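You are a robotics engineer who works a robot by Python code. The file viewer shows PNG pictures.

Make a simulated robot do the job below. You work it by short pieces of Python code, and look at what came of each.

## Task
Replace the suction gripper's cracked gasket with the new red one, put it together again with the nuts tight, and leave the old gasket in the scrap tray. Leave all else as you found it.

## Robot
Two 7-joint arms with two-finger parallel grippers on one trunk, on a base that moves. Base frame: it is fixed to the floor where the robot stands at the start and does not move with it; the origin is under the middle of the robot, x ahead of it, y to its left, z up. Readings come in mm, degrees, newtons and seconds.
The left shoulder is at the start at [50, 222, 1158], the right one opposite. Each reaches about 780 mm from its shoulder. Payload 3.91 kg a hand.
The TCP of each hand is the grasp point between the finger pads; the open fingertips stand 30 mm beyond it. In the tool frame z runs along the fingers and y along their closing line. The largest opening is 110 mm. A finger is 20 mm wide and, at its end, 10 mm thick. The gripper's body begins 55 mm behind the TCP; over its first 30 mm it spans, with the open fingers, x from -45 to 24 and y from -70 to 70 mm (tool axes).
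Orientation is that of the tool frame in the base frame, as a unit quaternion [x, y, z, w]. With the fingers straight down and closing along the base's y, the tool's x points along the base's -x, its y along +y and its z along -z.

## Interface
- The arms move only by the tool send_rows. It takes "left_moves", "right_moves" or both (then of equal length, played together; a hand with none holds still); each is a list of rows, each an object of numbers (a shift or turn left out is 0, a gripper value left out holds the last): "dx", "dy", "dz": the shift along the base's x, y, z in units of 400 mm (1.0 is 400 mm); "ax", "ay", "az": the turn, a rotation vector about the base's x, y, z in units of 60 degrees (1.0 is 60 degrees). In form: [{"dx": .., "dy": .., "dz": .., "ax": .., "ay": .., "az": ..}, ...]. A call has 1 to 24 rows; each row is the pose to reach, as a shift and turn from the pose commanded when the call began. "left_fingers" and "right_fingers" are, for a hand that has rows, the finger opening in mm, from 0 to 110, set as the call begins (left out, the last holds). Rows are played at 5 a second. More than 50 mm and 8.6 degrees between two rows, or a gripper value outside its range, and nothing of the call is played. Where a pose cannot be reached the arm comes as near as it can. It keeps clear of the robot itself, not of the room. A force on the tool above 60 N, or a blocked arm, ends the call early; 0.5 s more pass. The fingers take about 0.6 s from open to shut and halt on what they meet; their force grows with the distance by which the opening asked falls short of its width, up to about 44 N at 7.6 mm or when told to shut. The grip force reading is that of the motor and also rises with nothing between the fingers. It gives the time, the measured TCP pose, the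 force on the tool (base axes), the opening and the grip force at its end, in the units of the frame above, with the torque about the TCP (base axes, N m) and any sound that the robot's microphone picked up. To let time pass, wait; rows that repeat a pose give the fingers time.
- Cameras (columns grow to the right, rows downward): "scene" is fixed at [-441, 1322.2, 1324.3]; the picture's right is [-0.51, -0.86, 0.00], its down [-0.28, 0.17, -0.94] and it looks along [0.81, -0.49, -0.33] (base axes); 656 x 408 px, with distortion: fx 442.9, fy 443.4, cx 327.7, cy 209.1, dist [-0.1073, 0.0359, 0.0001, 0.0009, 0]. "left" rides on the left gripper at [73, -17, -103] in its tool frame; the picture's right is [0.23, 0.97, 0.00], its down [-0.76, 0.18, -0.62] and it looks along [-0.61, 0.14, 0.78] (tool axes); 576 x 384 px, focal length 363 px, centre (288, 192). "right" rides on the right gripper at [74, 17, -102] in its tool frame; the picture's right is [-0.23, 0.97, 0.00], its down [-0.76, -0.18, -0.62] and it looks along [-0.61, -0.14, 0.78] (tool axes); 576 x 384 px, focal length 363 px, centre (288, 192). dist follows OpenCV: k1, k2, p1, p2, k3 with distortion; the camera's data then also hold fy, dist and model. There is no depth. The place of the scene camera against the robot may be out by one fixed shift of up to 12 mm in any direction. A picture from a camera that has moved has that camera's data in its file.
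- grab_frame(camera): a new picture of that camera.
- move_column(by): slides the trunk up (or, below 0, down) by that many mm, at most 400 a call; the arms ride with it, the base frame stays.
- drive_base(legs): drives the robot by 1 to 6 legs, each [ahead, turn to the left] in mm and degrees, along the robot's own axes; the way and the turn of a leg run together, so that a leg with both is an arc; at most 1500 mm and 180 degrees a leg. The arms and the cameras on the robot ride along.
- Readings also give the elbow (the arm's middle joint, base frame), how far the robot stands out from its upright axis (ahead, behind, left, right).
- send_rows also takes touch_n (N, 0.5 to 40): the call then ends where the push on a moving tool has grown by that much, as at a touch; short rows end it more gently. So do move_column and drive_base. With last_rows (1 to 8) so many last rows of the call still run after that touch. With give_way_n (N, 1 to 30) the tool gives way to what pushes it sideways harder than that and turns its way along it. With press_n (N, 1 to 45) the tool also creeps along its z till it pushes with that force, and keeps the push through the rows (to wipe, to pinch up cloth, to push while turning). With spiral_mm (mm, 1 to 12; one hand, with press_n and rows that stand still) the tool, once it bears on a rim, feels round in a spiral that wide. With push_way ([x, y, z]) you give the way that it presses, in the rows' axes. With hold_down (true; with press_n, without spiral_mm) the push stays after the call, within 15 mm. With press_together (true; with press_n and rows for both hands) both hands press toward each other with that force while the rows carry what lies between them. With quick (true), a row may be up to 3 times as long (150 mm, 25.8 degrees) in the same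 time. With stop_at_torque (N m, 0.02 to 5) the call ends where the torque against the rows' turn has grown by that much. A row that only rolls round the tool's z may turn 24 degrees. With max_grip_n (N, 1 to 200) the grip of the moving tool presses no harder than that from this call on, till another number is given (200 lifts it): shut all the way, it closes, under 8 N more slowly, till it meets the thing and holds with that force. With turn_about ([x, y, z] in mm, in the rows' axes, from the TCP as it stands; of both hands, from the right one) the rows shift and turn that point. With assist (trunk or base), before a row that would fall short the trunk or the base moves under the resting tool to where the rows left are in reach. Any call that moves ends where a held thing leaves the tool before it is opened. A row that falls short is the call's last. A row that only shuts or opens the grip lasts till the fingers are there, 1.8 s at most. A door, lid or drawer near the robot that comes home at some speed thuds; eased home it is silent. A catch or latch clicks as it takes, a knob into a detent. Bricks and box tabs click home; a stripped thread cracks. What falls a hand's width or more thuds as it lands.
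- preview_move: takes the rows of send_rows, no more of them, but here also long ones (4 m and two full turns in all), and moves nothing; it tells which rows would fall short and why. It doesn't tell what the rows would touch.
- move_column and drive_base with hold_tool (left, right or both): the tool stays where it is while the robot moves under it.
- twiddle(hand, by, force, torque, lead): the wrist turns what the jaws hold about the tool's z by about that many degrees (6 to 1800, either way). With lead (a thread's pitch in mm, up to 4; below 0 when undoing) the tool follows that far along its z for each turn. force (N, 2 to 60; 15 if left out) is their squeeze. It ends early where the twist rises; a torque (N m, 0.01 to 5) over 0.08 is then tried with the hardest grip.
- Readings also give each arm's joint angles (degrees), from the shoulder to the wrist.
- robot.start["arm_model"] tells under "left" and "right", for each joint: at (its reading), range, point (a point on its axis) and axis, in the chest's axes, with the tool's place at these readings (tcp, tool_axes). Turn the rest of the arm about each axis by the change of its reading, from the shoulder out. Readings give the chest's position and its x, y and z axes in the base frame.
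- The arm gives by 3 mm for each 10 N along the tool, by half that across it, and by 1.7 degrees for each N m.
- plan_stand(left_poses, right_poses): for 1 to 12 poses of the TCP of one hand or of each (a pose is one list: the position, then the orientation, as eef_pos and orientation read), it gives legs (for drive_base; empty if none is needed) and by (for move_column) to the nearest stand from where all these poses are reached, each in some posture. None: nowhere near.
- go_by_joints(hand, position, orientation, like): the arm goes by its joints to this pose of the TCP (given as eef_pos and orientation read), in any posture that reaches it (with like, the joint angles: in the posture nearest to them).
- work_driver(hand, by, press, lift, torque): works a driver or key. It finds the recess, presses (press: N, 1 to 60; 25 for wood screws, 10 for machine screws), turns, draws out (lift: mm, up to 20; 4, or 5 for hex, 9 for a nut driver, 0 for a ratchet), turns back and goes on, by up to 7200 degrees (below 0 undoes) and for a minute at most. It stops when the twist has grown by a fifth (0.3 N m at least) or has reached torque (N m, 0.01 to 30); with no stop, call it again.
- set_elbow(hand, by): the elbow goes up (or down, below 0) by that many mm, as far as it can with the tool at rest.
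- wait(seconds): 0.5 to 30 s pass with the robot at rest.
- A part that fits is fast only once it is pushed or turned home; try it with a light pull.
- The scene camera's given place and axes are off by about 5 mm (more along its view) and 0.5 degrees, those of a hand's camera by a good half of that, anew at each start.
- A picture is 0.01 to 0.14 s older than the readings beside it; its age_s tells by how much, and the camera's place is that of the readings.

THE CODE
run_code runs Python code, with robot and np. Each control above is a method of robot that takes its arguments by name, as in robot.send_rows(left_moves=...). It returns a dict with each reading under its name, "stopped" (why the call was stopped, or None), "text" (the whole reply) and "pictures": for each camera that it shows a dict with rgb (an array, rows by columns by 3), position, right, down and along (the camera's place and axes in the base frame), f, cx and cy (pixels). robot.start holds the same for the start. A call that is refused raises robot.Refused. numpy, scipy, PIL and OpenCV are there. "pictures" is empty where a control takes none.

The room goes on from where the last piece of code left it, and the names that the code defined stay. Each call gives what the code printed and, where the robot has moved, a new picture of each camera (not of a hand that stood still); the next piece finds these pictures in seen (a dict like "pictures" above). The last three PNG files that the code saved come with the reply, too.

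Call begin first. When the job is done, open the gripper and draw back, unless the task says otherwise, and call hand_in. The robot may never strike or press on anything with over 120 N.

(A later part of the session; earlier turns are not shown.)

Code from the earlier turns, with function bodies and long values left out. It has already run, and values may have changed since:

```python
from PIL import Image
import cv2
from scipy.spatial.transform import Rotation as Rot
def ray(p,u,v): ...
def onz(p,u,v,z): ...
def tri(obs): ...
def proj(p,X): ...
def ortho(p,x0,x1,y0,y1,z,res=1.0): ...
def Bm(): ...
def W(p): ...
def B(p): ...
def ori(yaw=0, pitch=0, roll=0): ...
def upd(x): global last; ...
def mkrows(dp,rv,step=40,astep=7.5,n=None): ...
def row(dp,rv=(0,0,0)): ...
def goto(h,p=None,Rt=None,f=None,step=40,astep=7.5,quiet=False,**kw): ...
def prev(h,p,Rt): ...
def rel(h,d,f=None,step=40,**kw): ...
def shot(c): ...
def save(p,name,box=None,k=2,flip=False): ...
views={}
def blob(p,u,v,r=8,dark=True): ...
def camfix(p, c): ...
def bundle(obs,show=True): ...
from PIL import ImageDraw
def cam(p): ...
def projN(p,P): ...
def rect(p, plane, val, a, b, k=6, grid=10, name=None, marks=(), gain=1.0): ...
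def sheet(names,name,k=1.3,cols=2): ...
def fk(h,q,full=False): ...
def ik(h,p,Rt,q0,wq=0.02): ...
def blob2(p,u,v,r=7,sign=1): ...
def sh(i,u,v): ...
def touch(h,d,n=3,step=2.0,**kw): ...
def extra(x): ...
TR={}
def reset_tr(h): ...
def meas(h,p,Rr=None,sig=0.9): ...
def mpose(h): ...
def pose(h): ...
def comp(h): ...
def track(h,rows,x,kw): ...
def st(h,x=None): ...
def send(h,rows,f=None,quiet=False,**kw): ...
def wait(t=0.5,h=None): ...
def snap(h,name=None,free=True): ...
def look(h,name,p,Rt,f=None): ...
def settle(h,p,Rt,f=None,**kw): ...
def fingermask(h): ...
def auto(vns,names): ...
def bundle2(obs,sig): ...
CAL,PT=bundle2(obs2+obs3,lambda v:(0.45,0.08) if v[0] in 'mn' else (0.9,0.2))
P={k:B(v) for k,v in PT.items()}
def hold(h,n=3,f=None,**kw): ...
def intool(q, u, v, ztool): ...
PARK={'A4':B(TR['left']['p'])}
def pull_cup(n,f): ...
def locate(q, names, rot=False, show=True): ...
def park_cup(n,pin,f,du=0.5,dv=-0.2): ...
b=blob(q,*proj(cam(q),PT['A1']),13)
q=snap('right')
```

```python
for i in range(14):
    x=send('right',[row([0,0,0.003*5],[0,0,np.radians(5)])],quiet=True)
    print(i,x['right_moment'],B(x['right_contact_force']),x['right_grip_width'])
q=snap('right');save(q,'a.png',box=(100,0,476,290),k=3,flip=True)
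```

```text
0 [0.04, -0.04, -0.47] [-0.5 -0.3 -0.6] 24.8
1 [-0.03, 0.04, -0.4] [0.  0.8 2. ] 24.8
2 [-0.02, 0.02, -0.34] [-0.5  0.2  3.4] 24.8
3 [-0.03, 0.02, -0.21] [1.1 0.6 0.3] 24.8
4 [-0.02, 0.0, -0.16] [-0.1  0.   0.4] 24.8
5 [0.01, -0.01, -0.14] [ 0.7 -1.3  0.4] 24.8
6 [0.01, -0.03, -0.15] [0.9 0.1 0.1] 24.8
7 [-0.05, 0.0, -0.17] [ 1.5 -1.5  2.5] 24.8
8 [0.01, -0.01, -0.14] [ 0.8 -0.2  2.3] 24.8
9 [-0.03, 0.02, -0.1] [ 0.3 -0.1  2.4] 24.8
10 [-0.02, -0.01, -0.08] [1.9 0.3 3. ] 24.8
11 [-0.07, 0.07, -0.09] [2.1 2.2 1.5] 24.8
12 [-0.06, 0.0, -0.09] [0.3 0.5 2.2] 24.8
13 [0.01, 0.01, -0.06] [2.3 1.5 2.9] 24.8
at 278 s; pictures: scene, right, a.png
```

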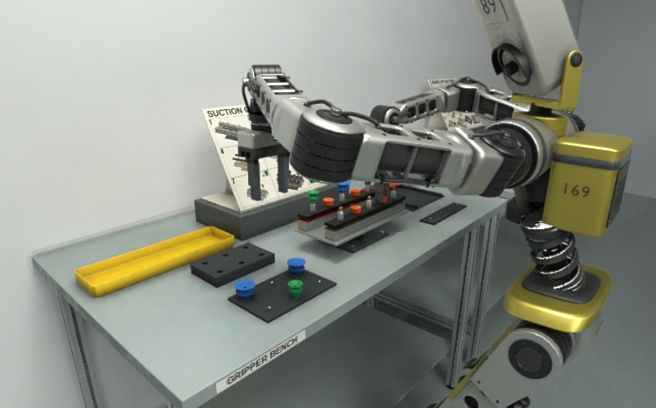

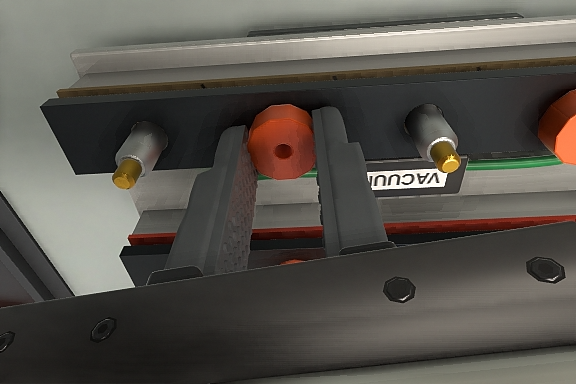

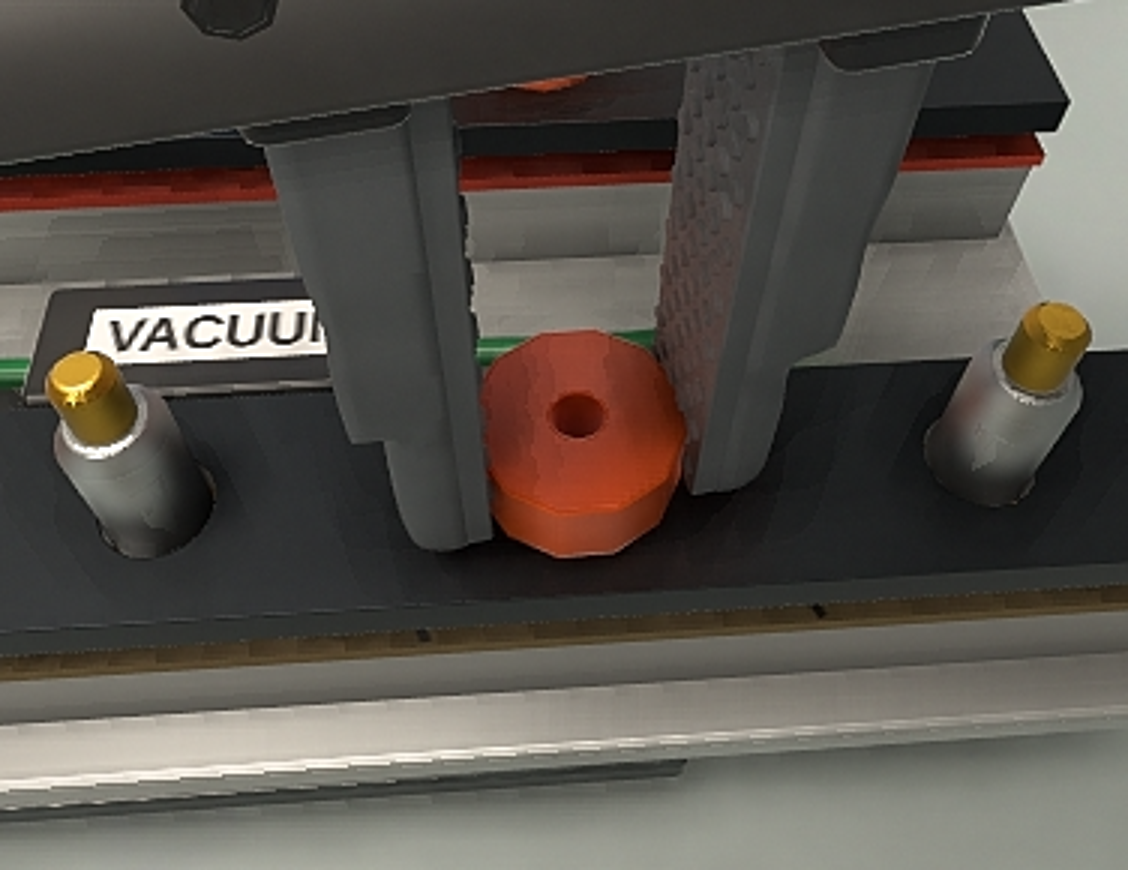

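```python
x=hold('right',2,36)
goto('right',None,ori(-80,0),astep=8)
def tw(h,**kw):
    T=TR[h];z0=B(T['p'])[2]
    x=upd(robot.twiddle(hand=h,**kw))
    pm,Rm=mpose(h);c,Fn=comp(h)
    T['C']=T['C']+np.diag([0.1,0.1,100]);T['Cr']=T['Cr']+np.diag([.01,.01,1e4])
    e=(Rm*T['R'].inv()).as_rotvec();T['R']=Rot.from_rotvec([0,0,e[2]])*T['R']
    meas(h,pm-c,Rm);st(h);extra(x);print(x['stopped']);return x
x=tw('right',by=-720,lead=-1.0,force=15)
q=snap('right');save(q,'a.png',box=(100,0,476,290),k=3,flip=True)
```

```text
R cmd [595.7 458.8 984.5] meas [595.2 457.5 984.6] ypr [10.  0.  0.] F [-0.7  0.1  0.1] M [-0.05  0.01 -0.02] w 35.7 gf 0.0 
R cmd [595.6 458.6 984.7] meas [594.9 457.4 985.6] ypr [-80.  -0.  -0.] F [-0.6 -0.3 -0.4] M [0.01 0.01 0.02] w 35.7 gf 0.1 
R cmd [595.7 458.7 986.9] meas [596.1 459.3 986.9] ypr [-79.5   0.1  -0.1] F [0.6 0.2 1.3] M [0.   0.01 0.03] w 39.7 gf 0.0 
   >> fingers rolled: -720.0 | strokes: 6
None
at 340 s; pictures: scene, right, a.png
```

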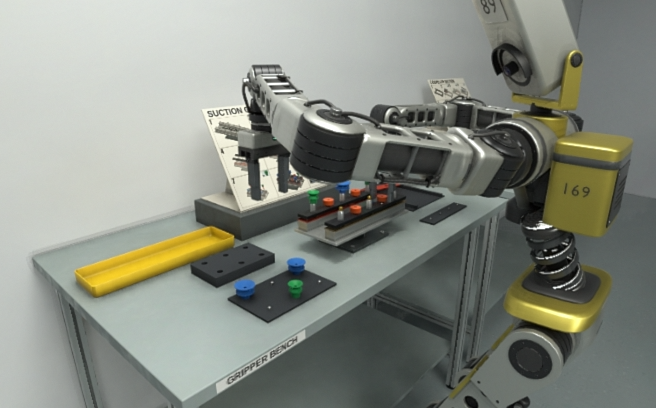

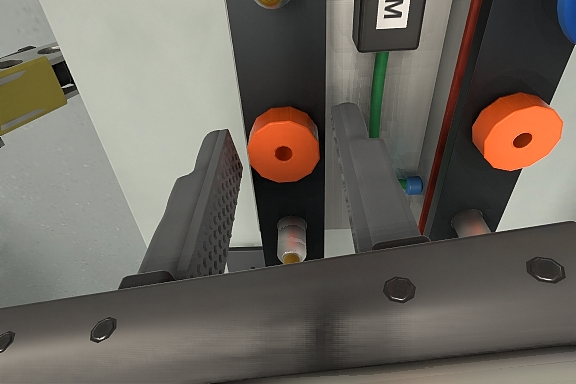

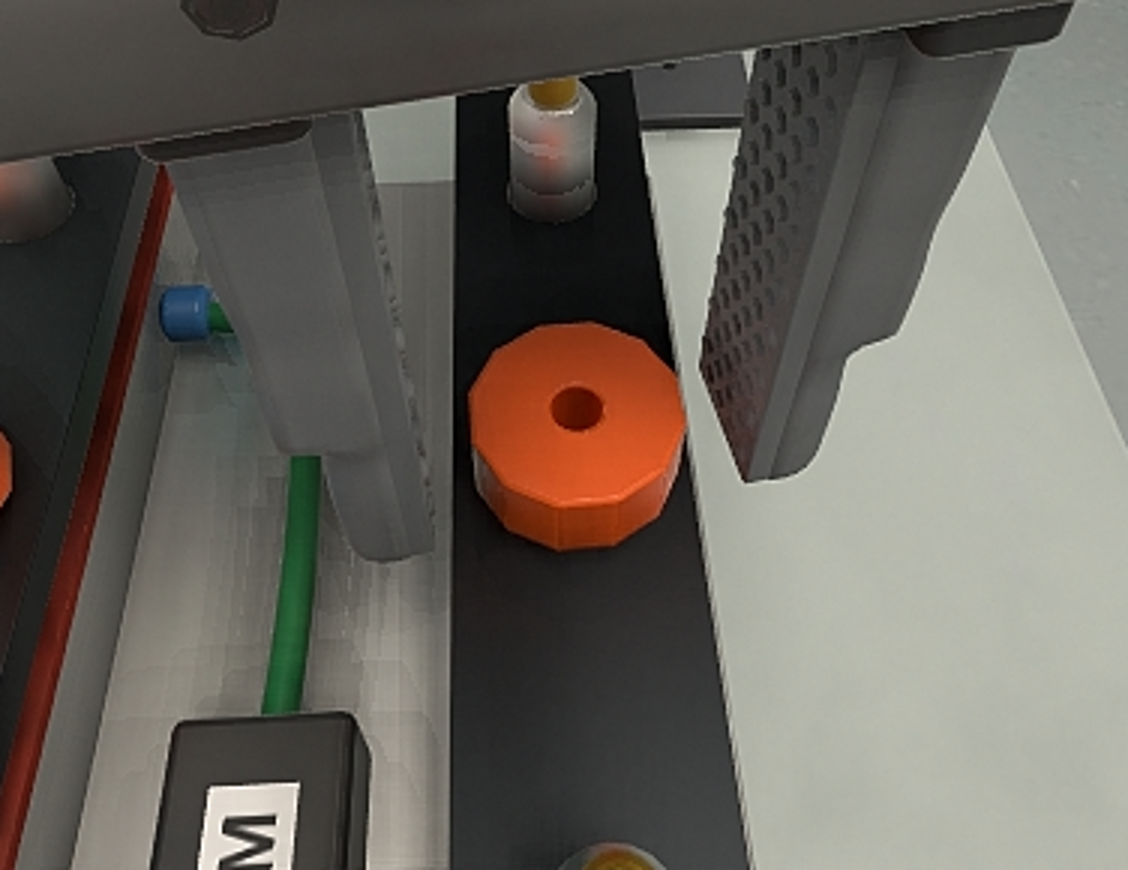

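```python
b=blob(q,283,153,13);print(b,intool(q,b[0],b[1],17.2))
x=tw('right',by=-1440,lead=-1.2,force=15)
q=snap('right');save(q,'a.png',box=(100,0,476,290),k=3,flip=True)
b=blob(q,283,153,13);print(b,intool(q,b[0],b[1],17.2))
```

```text
(np.float64(282.57629657367534), np.float64(152.9442052050178), np.float64(87.55737704918033)) [ 0.6 -0.2 17.2]
R cmd [596.  458.9 993.9] meas [595.4 459.3 994. ] ypr [50.5  0.2 -0.2] F [-0.4 -0.2 -0.3] M [ 0.    0.   -0.02] w 25.2 gf 12.3 STOP: it has come off its thread and is still held
   >> fingers rolled: -670.0 | strokes: 5 | stopped: it has come off its thread and is still held
it has come off its thread and is still held
Traceback (most recent call last):
  File "code45", line 5, in <module>
    b=blob(q,283,153,13);print(b,intool(q,b[0],b[1],17.2))
                                          ~^^^
TypeError: 'NoneType' object is not subscriptable
at 385 s; pictures: scene, right, a.png
```

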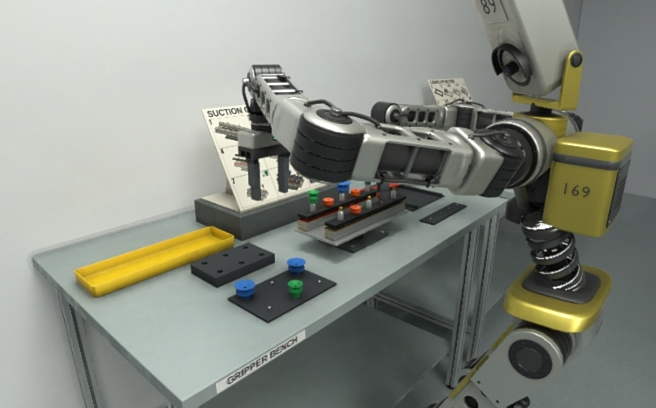

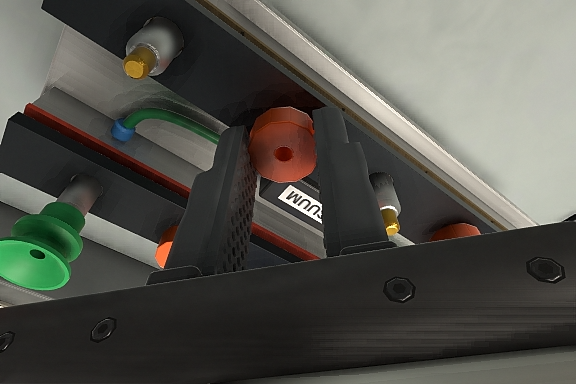

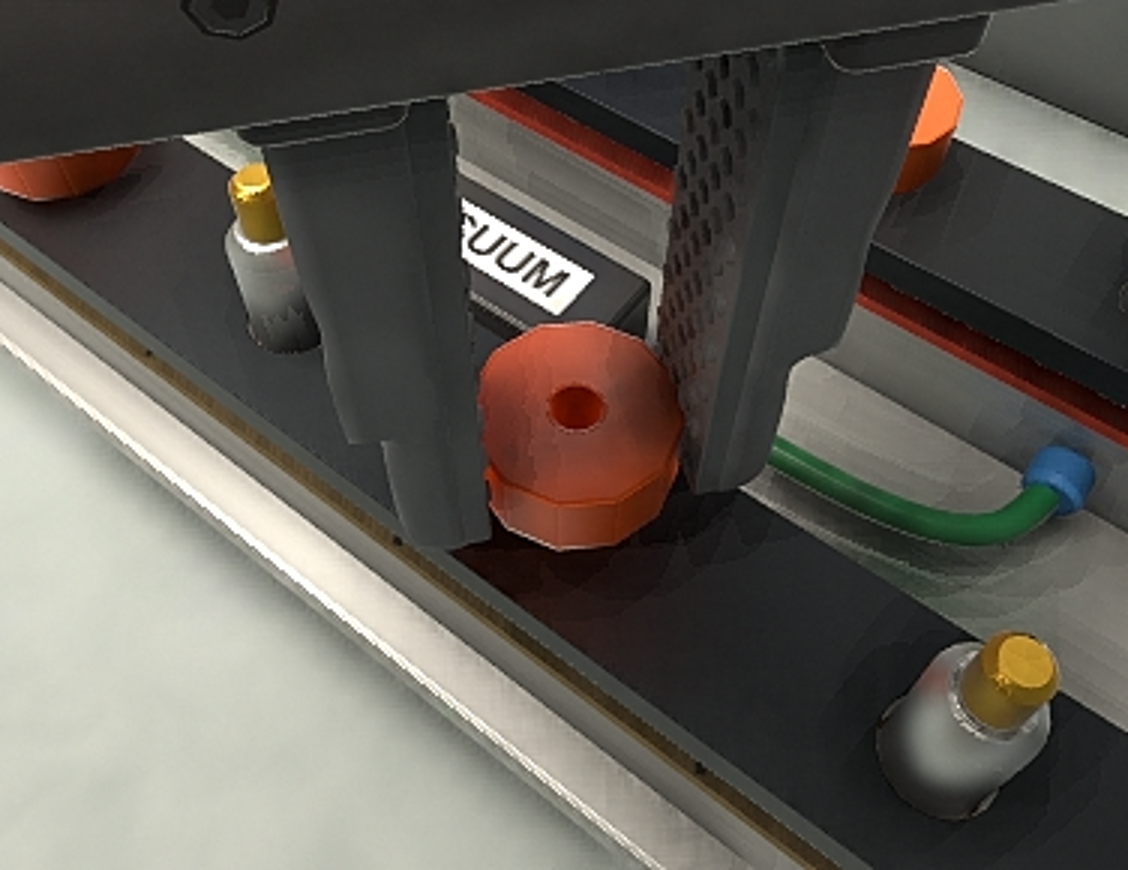

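```python
def rtool(q,zt,half=25,k=16,name='a.png',circ=(),gain=1.4):
    c=cam(q);xs=np.arange(-half,half,1/k);X,Y=np.meshgrid(xs,-xs,indexing='ij')
    Pw=q['R'].apply(np.stack([X,Y,np.full_like(X,zt)],-1).reshape(-1,3))+q['tcp']
    u,v=projN(c,Pw);img=cv2.remap(q['rgb'],u.reshape(X.shape).astype(np.float32),v.reshape(X.shape).astype(np.float32),cv2.INTER_CUBIC)
    img=(255*(img/255.)**(1/gain)).astype(np.uint8);im=Image.fromarray(img);dr=ImageDraw.Draw(im,'RGBA')
    for t in range(-half,half+1,5):
        a=(t+half)*k;col=(0,255,255,140 if t==0 else 50)
        dr.line([(a,0),(a,im.height)],fill=col);dr.line([(0,a),(im.width,a)],fill=col);dr.text((a+2,2),'y%d'%-t,fill='yellow');dr.text((2,a+2),'x%d'%t,fill='yellow')
    for r_ in circ: dr.ellipse([(half-r_)*k,(half-r_)*k,(half+r_)*k,(half+r_)*k],outline=(255,0,255,200))
    if name: im.save(name)
    return im
x=hold('right',3,0,max_grip_n=25)
x=rel('right',[0,0,20],step=5)
goto('right',[595,440,1060],ori(20,0),quiet=True)
goto('right',[551,257,1040],ori(0,0),quiet=True)
settle('right',[P['N0'][0],P['N0'][1],915],ori(0,0))
q=snap('right');rtool(q,17.0,circ=(3,14));locate(q,['N1','N2'])
```

```text
R cmd [596.  459.  993.6] meas [595.4 459.3 993.9] ypr [50.6  0.1 -0.2] F [ 0.6 -0.1  0.1] M [-0.01  0.01  0.01] w 24.9 gf 25.4 
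R cmd [ 596.   459.  1013.5] meas [ 595.9  459.4 1013. ] ypr [50.6  0.1 -0.2] F [ 0.4 -0.8  0.5] M [-0.01  0.03 -0.01] w 24.9 gf 25.3 
R cmd [550.8 257.  915.1] meas [550.2 257.7 915.7] ypr [ 0. -0.  0.] F [ 0.   0.1 -0.2] M [-0.03 -0.01  0.03] w 24.9 gf 26.3 
true tcp [550.4 258.6 916.2] shift [-0.5  1.6  0.9] ['N1', 'N2'] [ 0.1 -0.  -0.1  0. ]
at 392 s; pictures: scene, right, a.png
```

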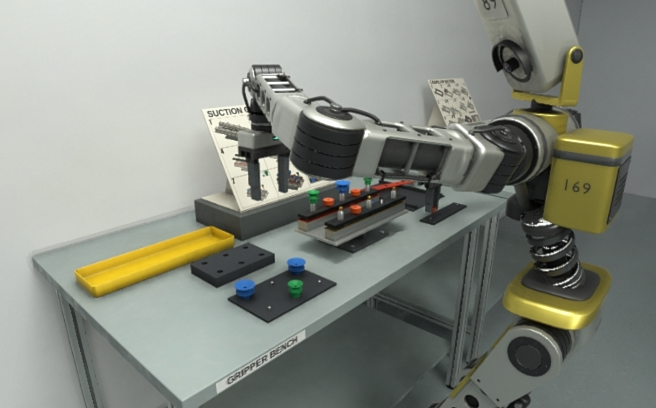

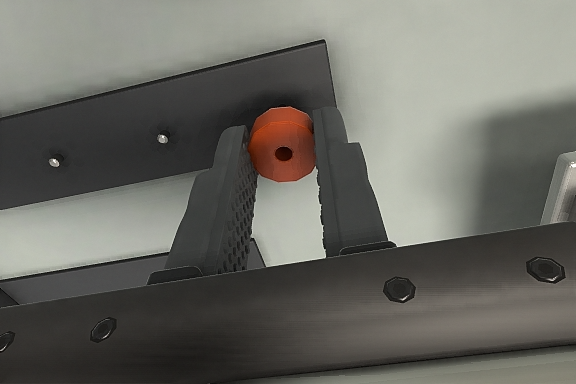

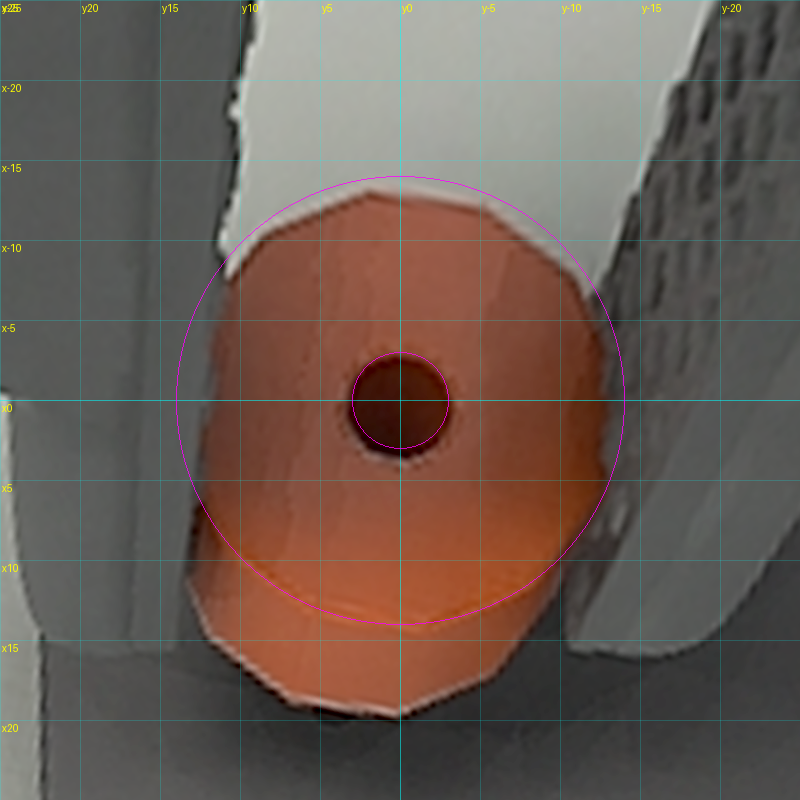

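```python
x=rel('right',[0.3,-0.4,0],quiet=True)
x=touch('right',[0,0,-30],4,1.5)
wait(0.5,'right');q=snap('right');locate(q,['N1','N2'])
```

```text
R cmd [551.1 256.7 897.1] meas [550.2 256.3 897.1] ypr [ 0.1 -0.  -0. ] F [ 0.2 -0.3  0.1] M [-0.03  0.02  0.01] w 24.9 gf 26.0 STOP: stopped in row 14 (right hand): the force on the tool changed by as much as was asked; the commanded pose now 
R cmd [551.1 256.7 897.1] meas [550.2 256.3 897.2] ypr [ 0.1 -0.  -0. ] F [-0.7 -0.6  0.2] M [ 0.02 -0.01 -0.02] w 24.9 gf 25.6 
true tcp [550.3 258.2 897.2] shift [-0.9  1.5  0. ] ['N1', 'N2'] [ 0.1 -0.  -0.1  0. ]
at 397 s; pictures: scene, right
```

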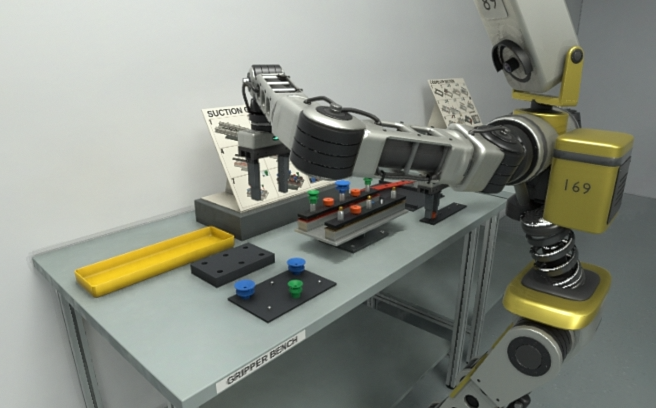

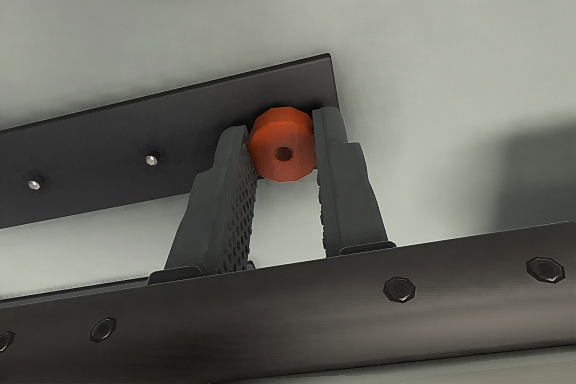

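```python
x=rel('right',[0,0,3],quiet=True);x=rel('right',[0.9,-1.3,0],quiet=True)
x=touch('right',[0,0,-14],4,1.0)
wait(0.5,'right');q=snap('right');locate(q,['N1','N2'])
rect(q,'z',862,(120,280),(520,580),k=9,name='a.png',gain=1.4,marks=[(P[k][1],P[k][0]) for k in ('N0','N1','N2')])
```

```text
R cmd [552.  255.8 896.1] meas [552.6 257.8 896.1] ypr [ 0.1 -0.  -0. ] F [-0.4  0.5  0.6] M [-0.02  0.05  0.01] w 24.9 gf 25.4 STOP: stopped in row 5 (right hand): the force on the tool changed by as much as was asked; the commanded pose now l
R cmd [552.  255.8 896.1] meas [552.6 257.8 896.1] ypr [ 0.1 -0.  -0. ] F [-0.8 -0.9  0.2] M [ 0.02  0.03 -0.01] w 24.9 gf 26.0 
true tcp [552.1 257.1 897.1] shift [0.  1.3 0.3] ['N1', 'N2'] [ 0.  -0.1 -0.   0.1]
at 400 s; pictures: scene, a.png
```

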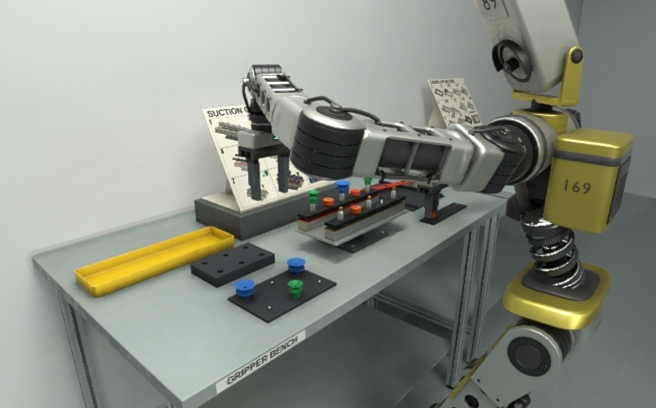

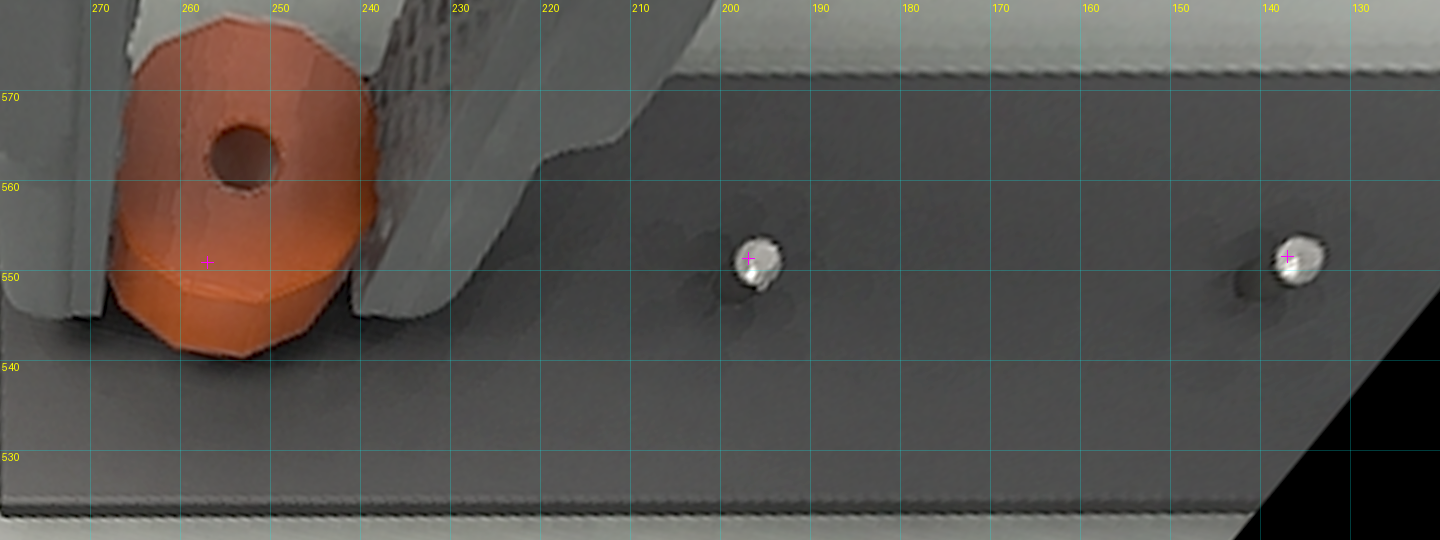

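```python
def spiral(h,press=8,mm=2.5,**kw):
    T=TR[h];p0=T['p'].copy();C0=T['C'].copy();R0=T['R'];Cr=T['Cr'].copy();m0=mpose(h)[0]
    x=send(h,[row([0,0,0])]*3,press_n=press,spiral_mm=mm,quiet=True,**kw)
    pm,Rm=mpose(h);c,Fn=comp(h)
    T=TR[h];T['R']=R0;T['Cr']=Cr+np.eye(3)*0.01
    if np.linalg.norm(pm-m0)<2: T['p']=p0+(pm-m0)-c;T['C']=C0+np.eye(3)*0.3
    st(h);return x
x=spiral('right',8,3)
wait(0.5,'right');q=snap('right');locate(q,['N1','N2'])
save(shot('scene'),'c.png',box=(400,180,480,240),k=12)
```

```text
>> the right tool went since the first touch: [-1.4, -1.7, -4.6]
R cmd [550.2 255.5 891.5] meas [550.2 255.5 891.5] ypr [ 0.1 -0.  -0. ] F [-1.2  0.7 -0.4] M [ 0.02 -0.03  0.02] w 24.9 gf 25.2 STOP: stopped in row 3 (right hand): it sank and bears again, or is held from two sides; the commanded pose is now t
R cmd [550.2 255.5 891.5] meas [550.1 255.5 891.5] ypr [ 0.1 -0.  -0. ] F [ 0.5  1.3 -0.5] M [ 0.03 -0.02 -0.02] w 24.9 gf 26.1 
true tcp [550.2 255.9 891.7] shift [0.6 1.2 0.5] ['N1', 'N2'] [ 0.1  0.2 -0.1 -0.2]
at 408 s; pictures: scene, right, c.png
```

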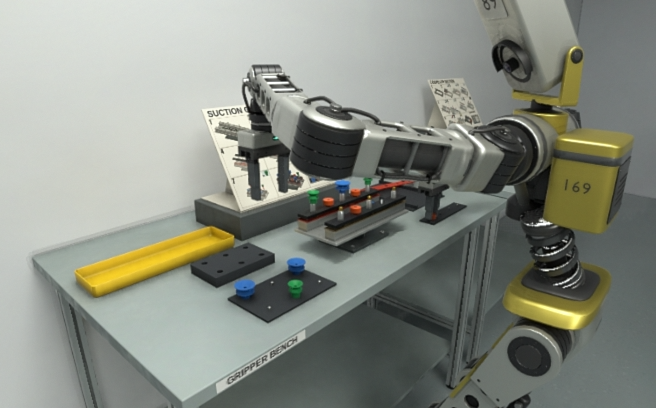

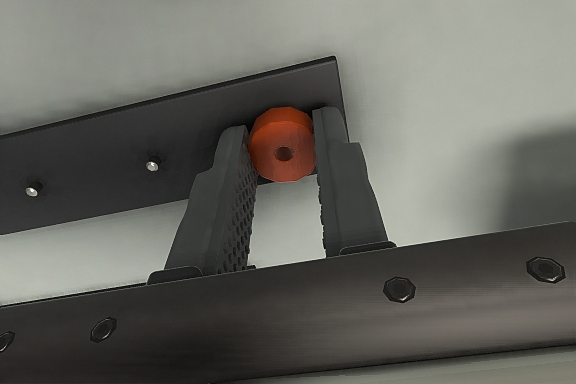

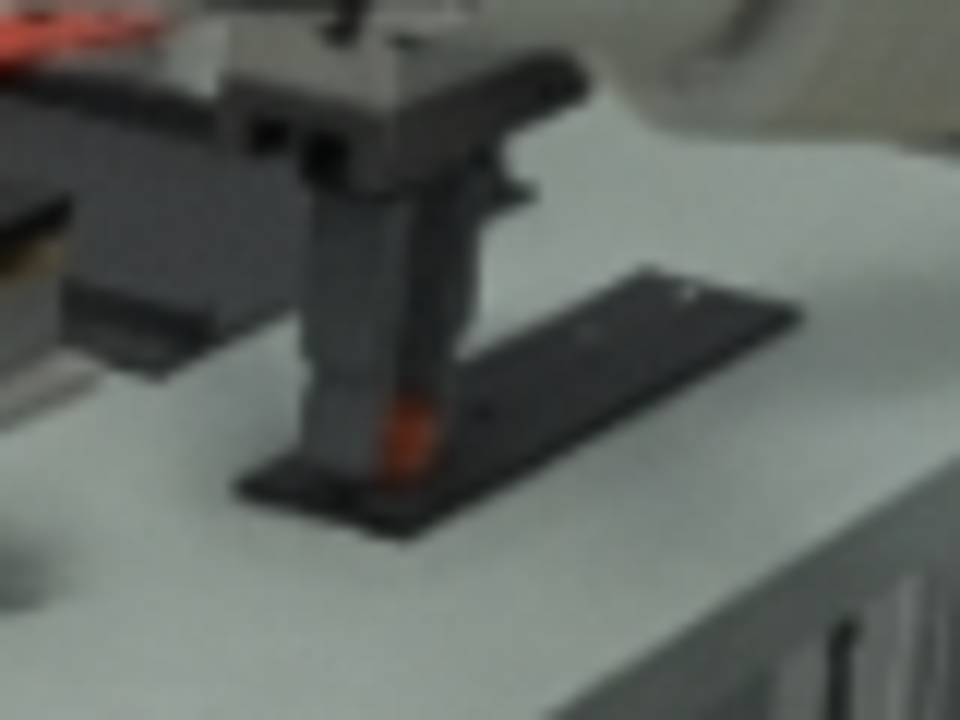

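```python
PARK['A1']=B(TR['right']['p'])
x=hold('right',3,44,quiet=True)
q=snap('right');rtool(q,17.0,circ=(3,14),name='a.png')
x=rel('right',[0,0,50],step=15)
q=snap('right');rect(q,'z',872.5,(180,290),(520,580),k=12,name='b.png',gain=1.4,marks=[(P[k][1],P[k][0],14) for k in ('N0',)])
locate(q,['N1','N2'])
goto('right',[560,300,1060],ori(0,0),quiet=True)
goto('right',[595,574,1060],ori(-90,0),f=44,quiet=True)
settle('right',[P['A3'][0],P['A3'][1],1020],ori(-90,0))
x=touch('right',[0,0,-36.5],5,4)
q=snap('right','nutA3_0');rtool(q,B(q['tcp'])[2]-966.3,circ=(3,14),name='c.png')
```

```text
R cmd [549.2 253.8 941.6] meas [547.9 253.8 942.1] ypr [0.1 0.3 0.2] F [ 0.1 -0.6  0.4] M [ 0.02  0.02 -0.03] w 44.2 gf 0.0 
true tcp [549.2 254.5 942.1] shift [0.  0.6 0.6] ['N1', 'N2'] [ 0.1  0.2 -0.1 -0.2]
R cmd [ 595.   574.1 1020. ] meas [ 594.6  573.5 1019.8] ypr [-90.  -0.   0.] F [ 0.  -0.5  0.2] M [-0.02 -0.02 -0.03] w 44.2 gf 0.1 
R cmd [595.  574.  983.4] meas [595.1 573.5 983. ] ypr [-90.  -0.   0.] F [ 0.6  0.1 -0.4] M [ 0.01 -0.    0.01] w 44.2 gf 0.0
at 419 s; pictures: scene, right, a.png, b.png, c.png
```

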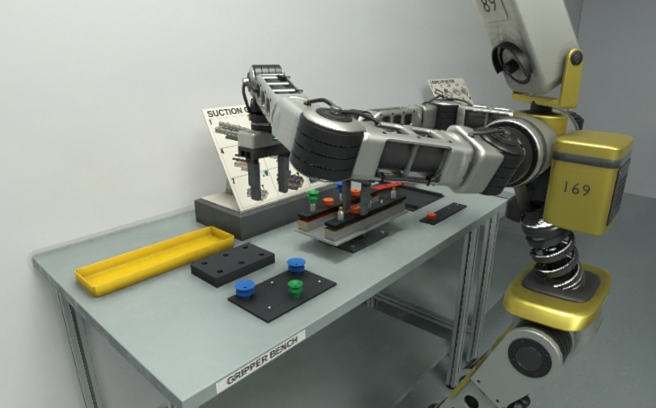

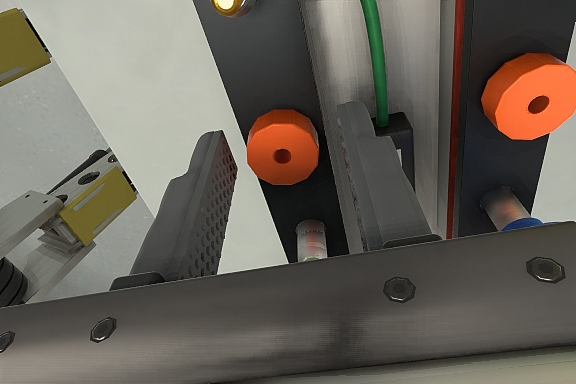

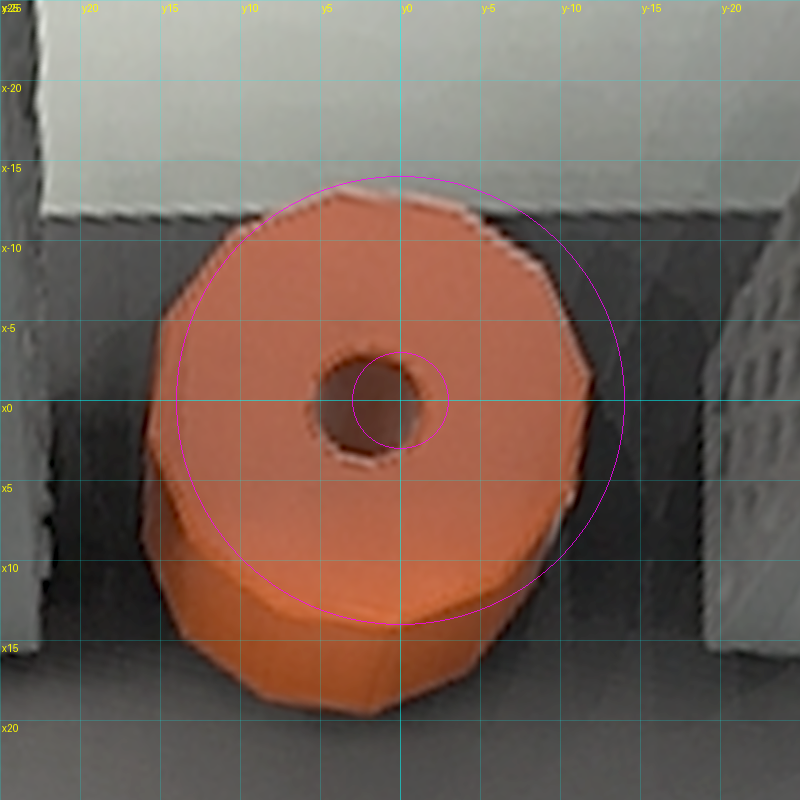

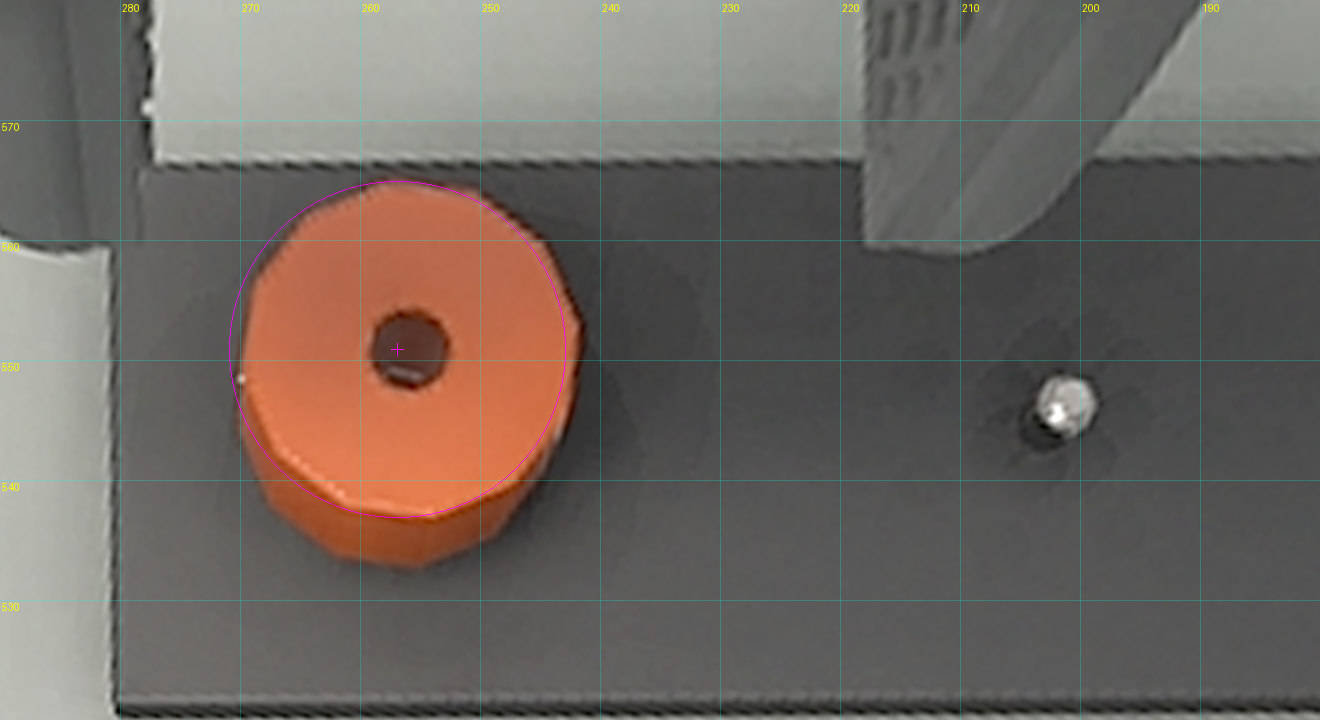

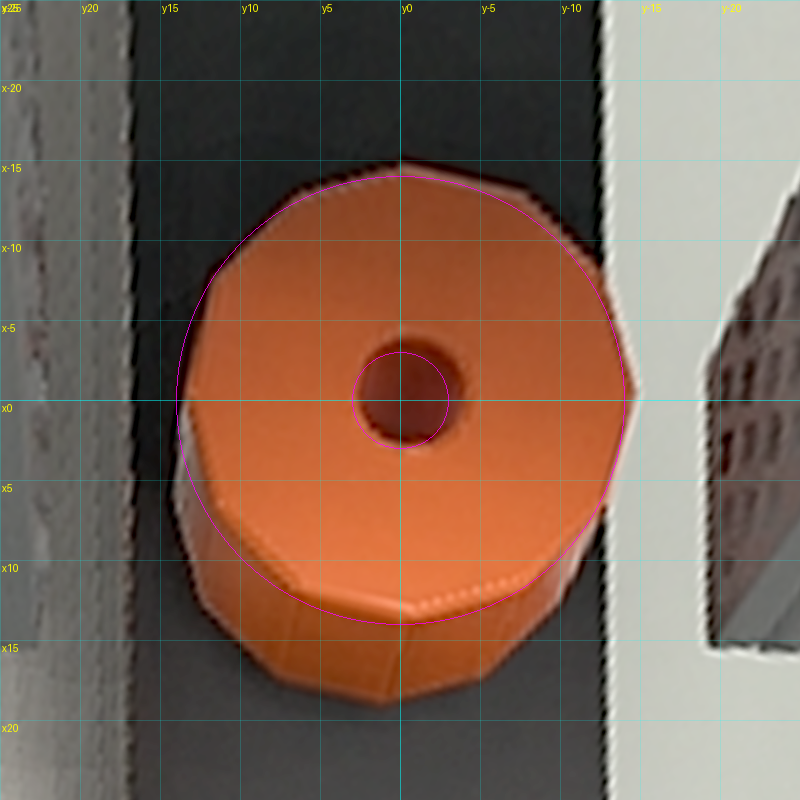

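```python
goto('right',[P['A3'][0]-0.3,P['A3'][1]-0.2,983.7],ori(-105,0),quiet=True)
x=hold('right',5,0,max_grip_n=200)
ms=[]
for i in range(18):
    x=send('right',[row([0,0,0.0035*5],[0,0,np.radians(5)])],quiet=True)
    ms.append((x['right_moment'][2],x['right_grip_width']))
print(ms)
x=hold('right',2,36,quiet=True)
goto('right',None,ori(-105,0),astep=8)
x=tw('right',by=-1800,lead=-1.25,force=15)
q=snap('right');rtool(q,17.0,circ=(3,14),name='a.png')
```

```text
R cmd [594.8 573.7 983.6] meas [595.2 572.9 983. ] ypr [-105.   -0.   -0.] F [ 0.4 -0.  -1. ] M [ 0.   -0.06 -0.09] w 25.7 gf 43.5 
[(-0.61, 25.7), (-0.56, 25.7), (-0.46, 25.7), (-0.36, 25.7), (-0.29, 25.7), (-0.26, 25.7), (-0.24, 25.7), (-0.19, 25.7), (-0.22, 25.7), (-0.2, 25.7), (-0.14, 25.7), (-0.16, 25.7), (-0.15, 25.7), (-0.12, 25.7), (-0.14, 25.7), (-0.13, 25.7), (-0.1, 25.7), (-0.07, 25.7)]
R cmd [594.6 573.8 983.8] meas [594.3 573.6 984.1] ypr [-105.     0.    -0.1] F [-0.9 -0.   0.1] M [ 0.   -0.02  0.02] w 35.7 gf 0.0 
R cmd [595.  573.7 987.4] meas [596.2 573.4 987.4] ypr [45.4  0.2 -0.1] F [ 0.1  1.  -0.4] M [-0.01  0.01 -0.01] w 41.6 gf 0.1 
   >> fingers rolled: -1050.0 | strokes: 7
None
at 507 s; pictures: scene, right, a.png
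```

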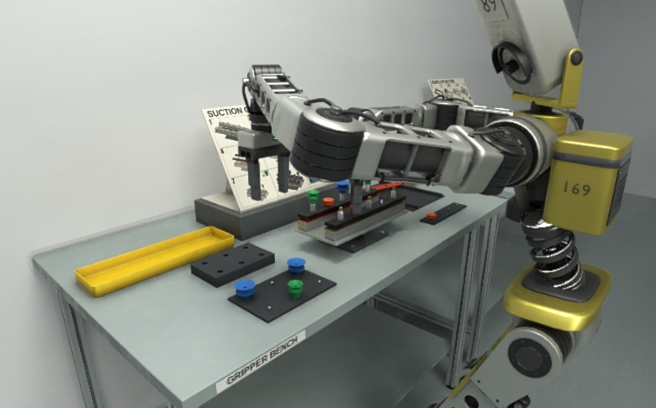

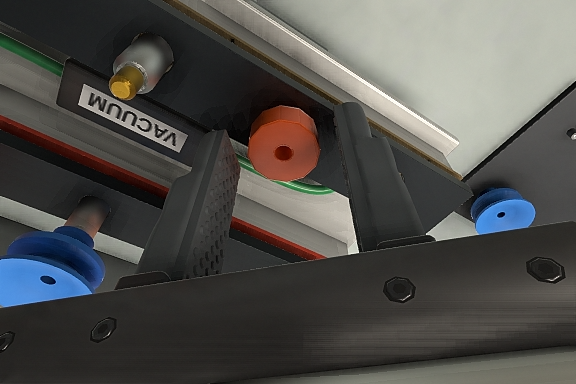

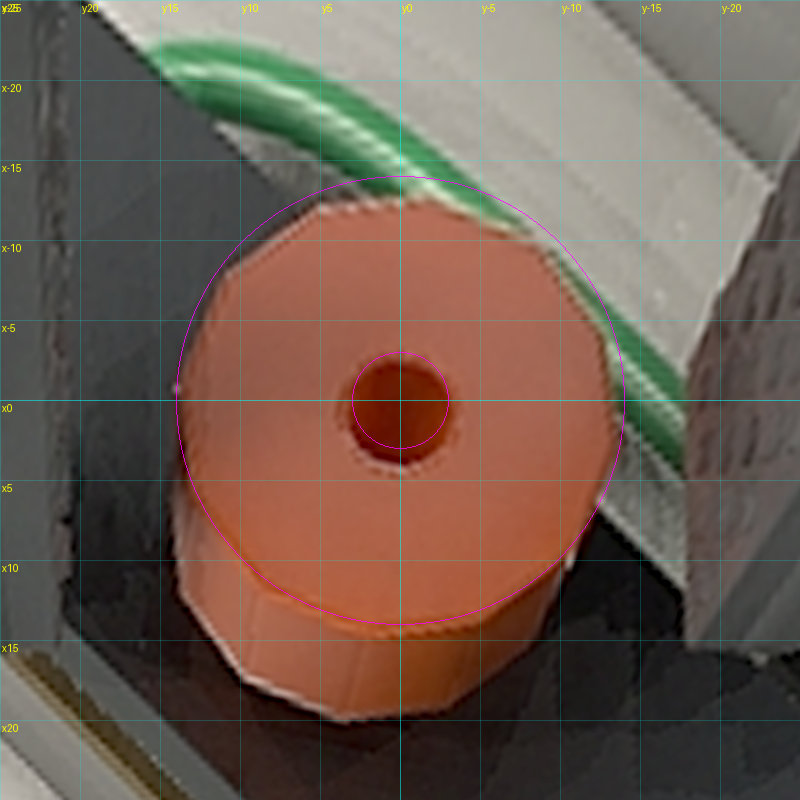

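```python
goto('right',[595,574,986.8],ori(-105,0),astep=8)
x=tw('right',by=-900,lead=-1.0,force=15)
q=snap('right');rtool(q,17.0,circ=(3,14),name='a.png')
```

```text
R cmd [595.2 573.8 987. ] meas [595.7 573.4 987.2] ypr [-105.2    0.1   -0.1] F [-0.7 -0.2  0.1] M [-0.    0.02  0.  ] w 41.6 gf 0.1 
R cmd [595.3 574.2 993.3] meas [595.4 575.  993.4] ypr [45.4  0.  -0.1] F [ 0.2 -0.1  0. ] M [ 0.02 -0.02  0.  ] w 27.0 gf 12.8 STOP: it has come off its thread and is still held
   >> fingers rolled: -330.0 | strokes: 3 | stopped: it has come off its thread and is still held
it has come off its thread and is still held
at 533 s; pictures: scene, right, a.png
```

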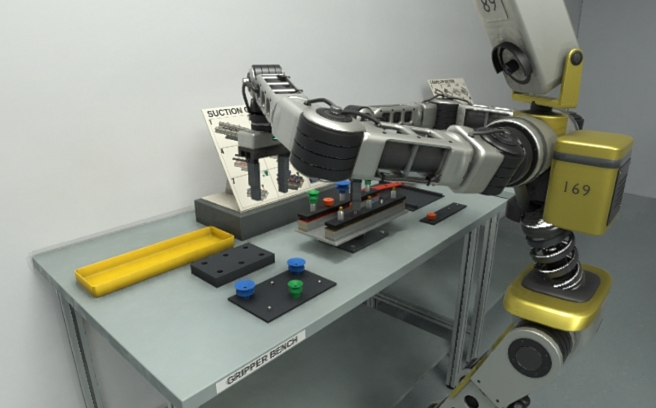

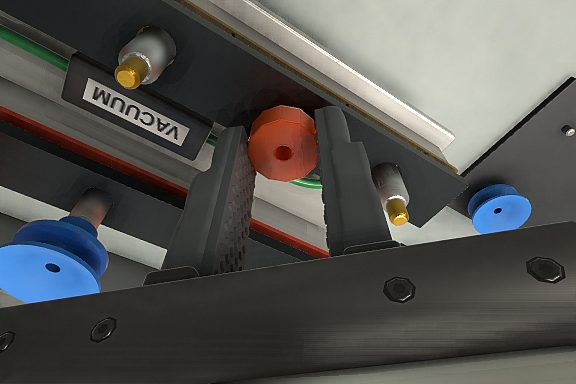

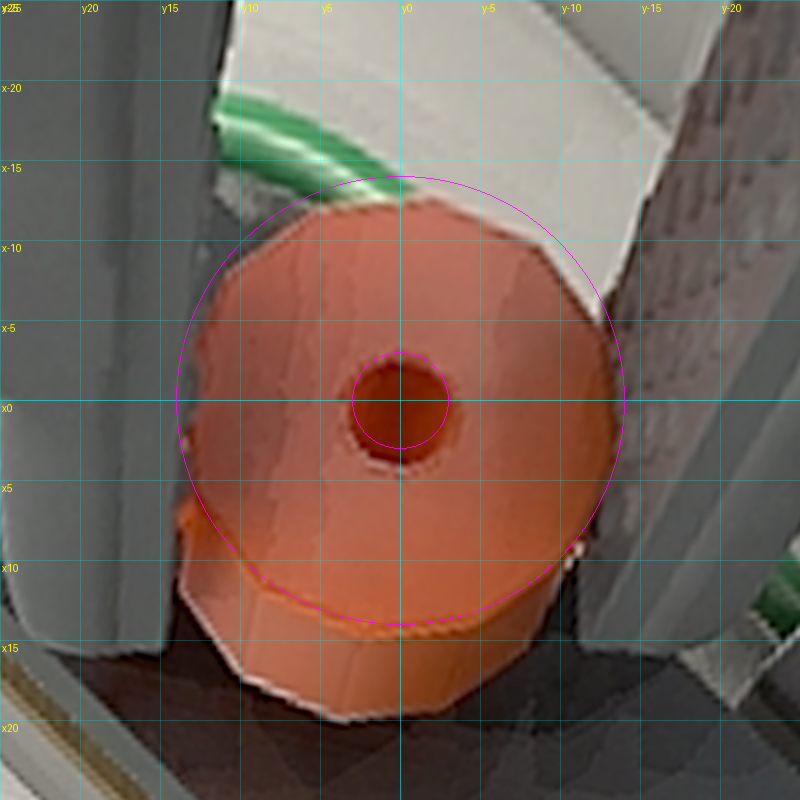

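```python
x=hold('right',3,0,max_grip_n=25)
x=rel('right',[0,0,20],step=5)
goto('right',[595,560,1060],ori(20,0),quiet=True)
goto('right',[551,257,1060],ori(0,0),quiet=True)
goto('right',[551,137,960],ori(0,0),quiet=True)
settle('right',[P['N2'][0],P['N2'][1]-1.3,912],ori(0,0))
q=snap('right');locate(q,['N1','N3'])
x=touch('right',[0,0,-26],4,1.5)
wait(0.5,'right');q=snap('right');locate(q,['N1','N3'])
```

```text
R cmd [595.5 574.4 993.5] meas [595.5 575.  993.3] ypr [45.4 -0.1 -0. ] F [-0.3  0.1 -0.5] M [ 0.01 -0.   -0.03] w 26.7 gf 25.5 
R cmd [ 595.5  574.3 1013.3] meas [ 595.8  573.9 1012.7] ypr [45.4 -0.1 -0. ] F [-0.5  0.4 -0.3] M [ 0.01 -0.01  0.04] w 26.7 gf 25.9 
R cmd [551.6 135.7 912. ] meas [552.5 136.2 912.3] ypr [ 0. -0.  0.] F [-0.7 -1.1  0.1] M [-0.02  0.02 -0.02] w 26.7 gf 26.5 
true tcp [552.  136.1 912.1] shift [ 0.4  0.5 -0. ] ['N1', 'N3'] [-0.1 -0.3  0.1  0.4]
R cmd [551.6 135.7 891. ] meas [550.9 136.4 891. ] ypr [ 0. -0. -0.] F [-0.2  0.2 -0.8] M [ 0.02  0.   -0.01] w 26.7 gf 26.0 STOP: stopped in row 17 (right hand): the force on the tool changed by as much as was asked; the commanded pose now 
R cmd [551.6 135.7 891. ] meas [550.9 136.4 891. ] ypr [ 0. -0. -0.] F [-0.2 -0.4  0.7] M [-0.01 -0.01 -0.02] w 26.7 gf 25.7 
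true tcp [551.5 136.3 891. ] shift [-0.2  0.7 -0.2] ['N1', 'N3'] [-0.  -0.2  0.   0.2]
at 545 s; pictures: scene, right
```

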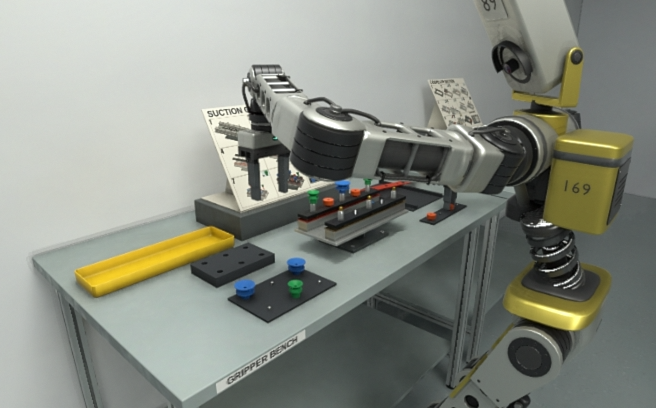

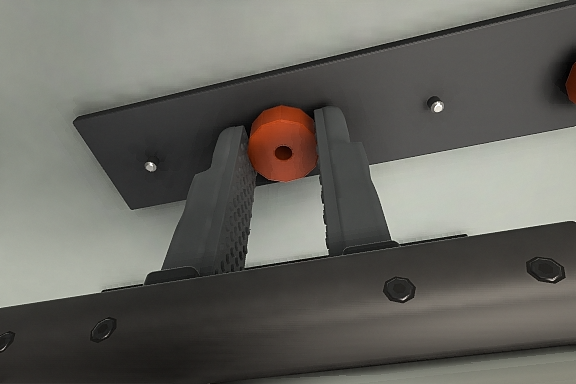

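```python
PARK['A3']=B(TR['right']['p'])
x=hold('right',3,44,quiet=True)
x=rel('right',[0,0,60],step=15)
look('right','k1',[660,170,1020],ori(0,0),f=110)
look('right','k2',[760,150,1020],ori(-10,0))
look('right','k3',[740,230,1040],ori(-80,0))
goto('right',[600,400,1080],ori(-40,0),quiet=True)
look('right','k4',[560,516,1075],ori(0,0))
sheet(['k1','k2','k3','k4'],'a.png')
```

```text
R cmd [551.5 135.6 951.1] meas [550.3 135.2 951.1] ypr [ 0. -0. -0.] F [-0.3 -0.3  0.8] M [ 0.04 -0.03  0.  ] w 43.5 gf 0.1 
R cmd [ 659.7  170.  1019.3] meas [ 658.9  169.7 1018.4] ypr [-0. -0.  0.] F [-0.3  0.1  0.1] M [-0.01  0.    0.  ] w 109.6 gf 0.1 
R cmd [ 759.5  149.9 1020.4] meas [ 758.1  150.2 1021.4] ypr [-10.  -0.  -0.] F [-0.7 -0.5 -0.8] M [-0.01  0.    0.01] w 109.6 gf 0.0 
R cmd [ 740.2  230.  1040.2] meas [ 740.3  229.1 1040.5] ypr [-80.1  -0.    0. ] F [-0.2  0.1  0.2] M [ 0.05 -0.02  0.01] w 109.6 gf 0.1 
R cmd [ 560.   516.2 1075.2] meas [ 558.3  516.4 1074.7] ypr [-0.1 -0.1 -0. ] F [-0.4 -0.5 -0.2] M [ 0.01 -0.04  0.01] w 109.6 gf 0.0
at 558 s; pictures: scene, right, a.png
```

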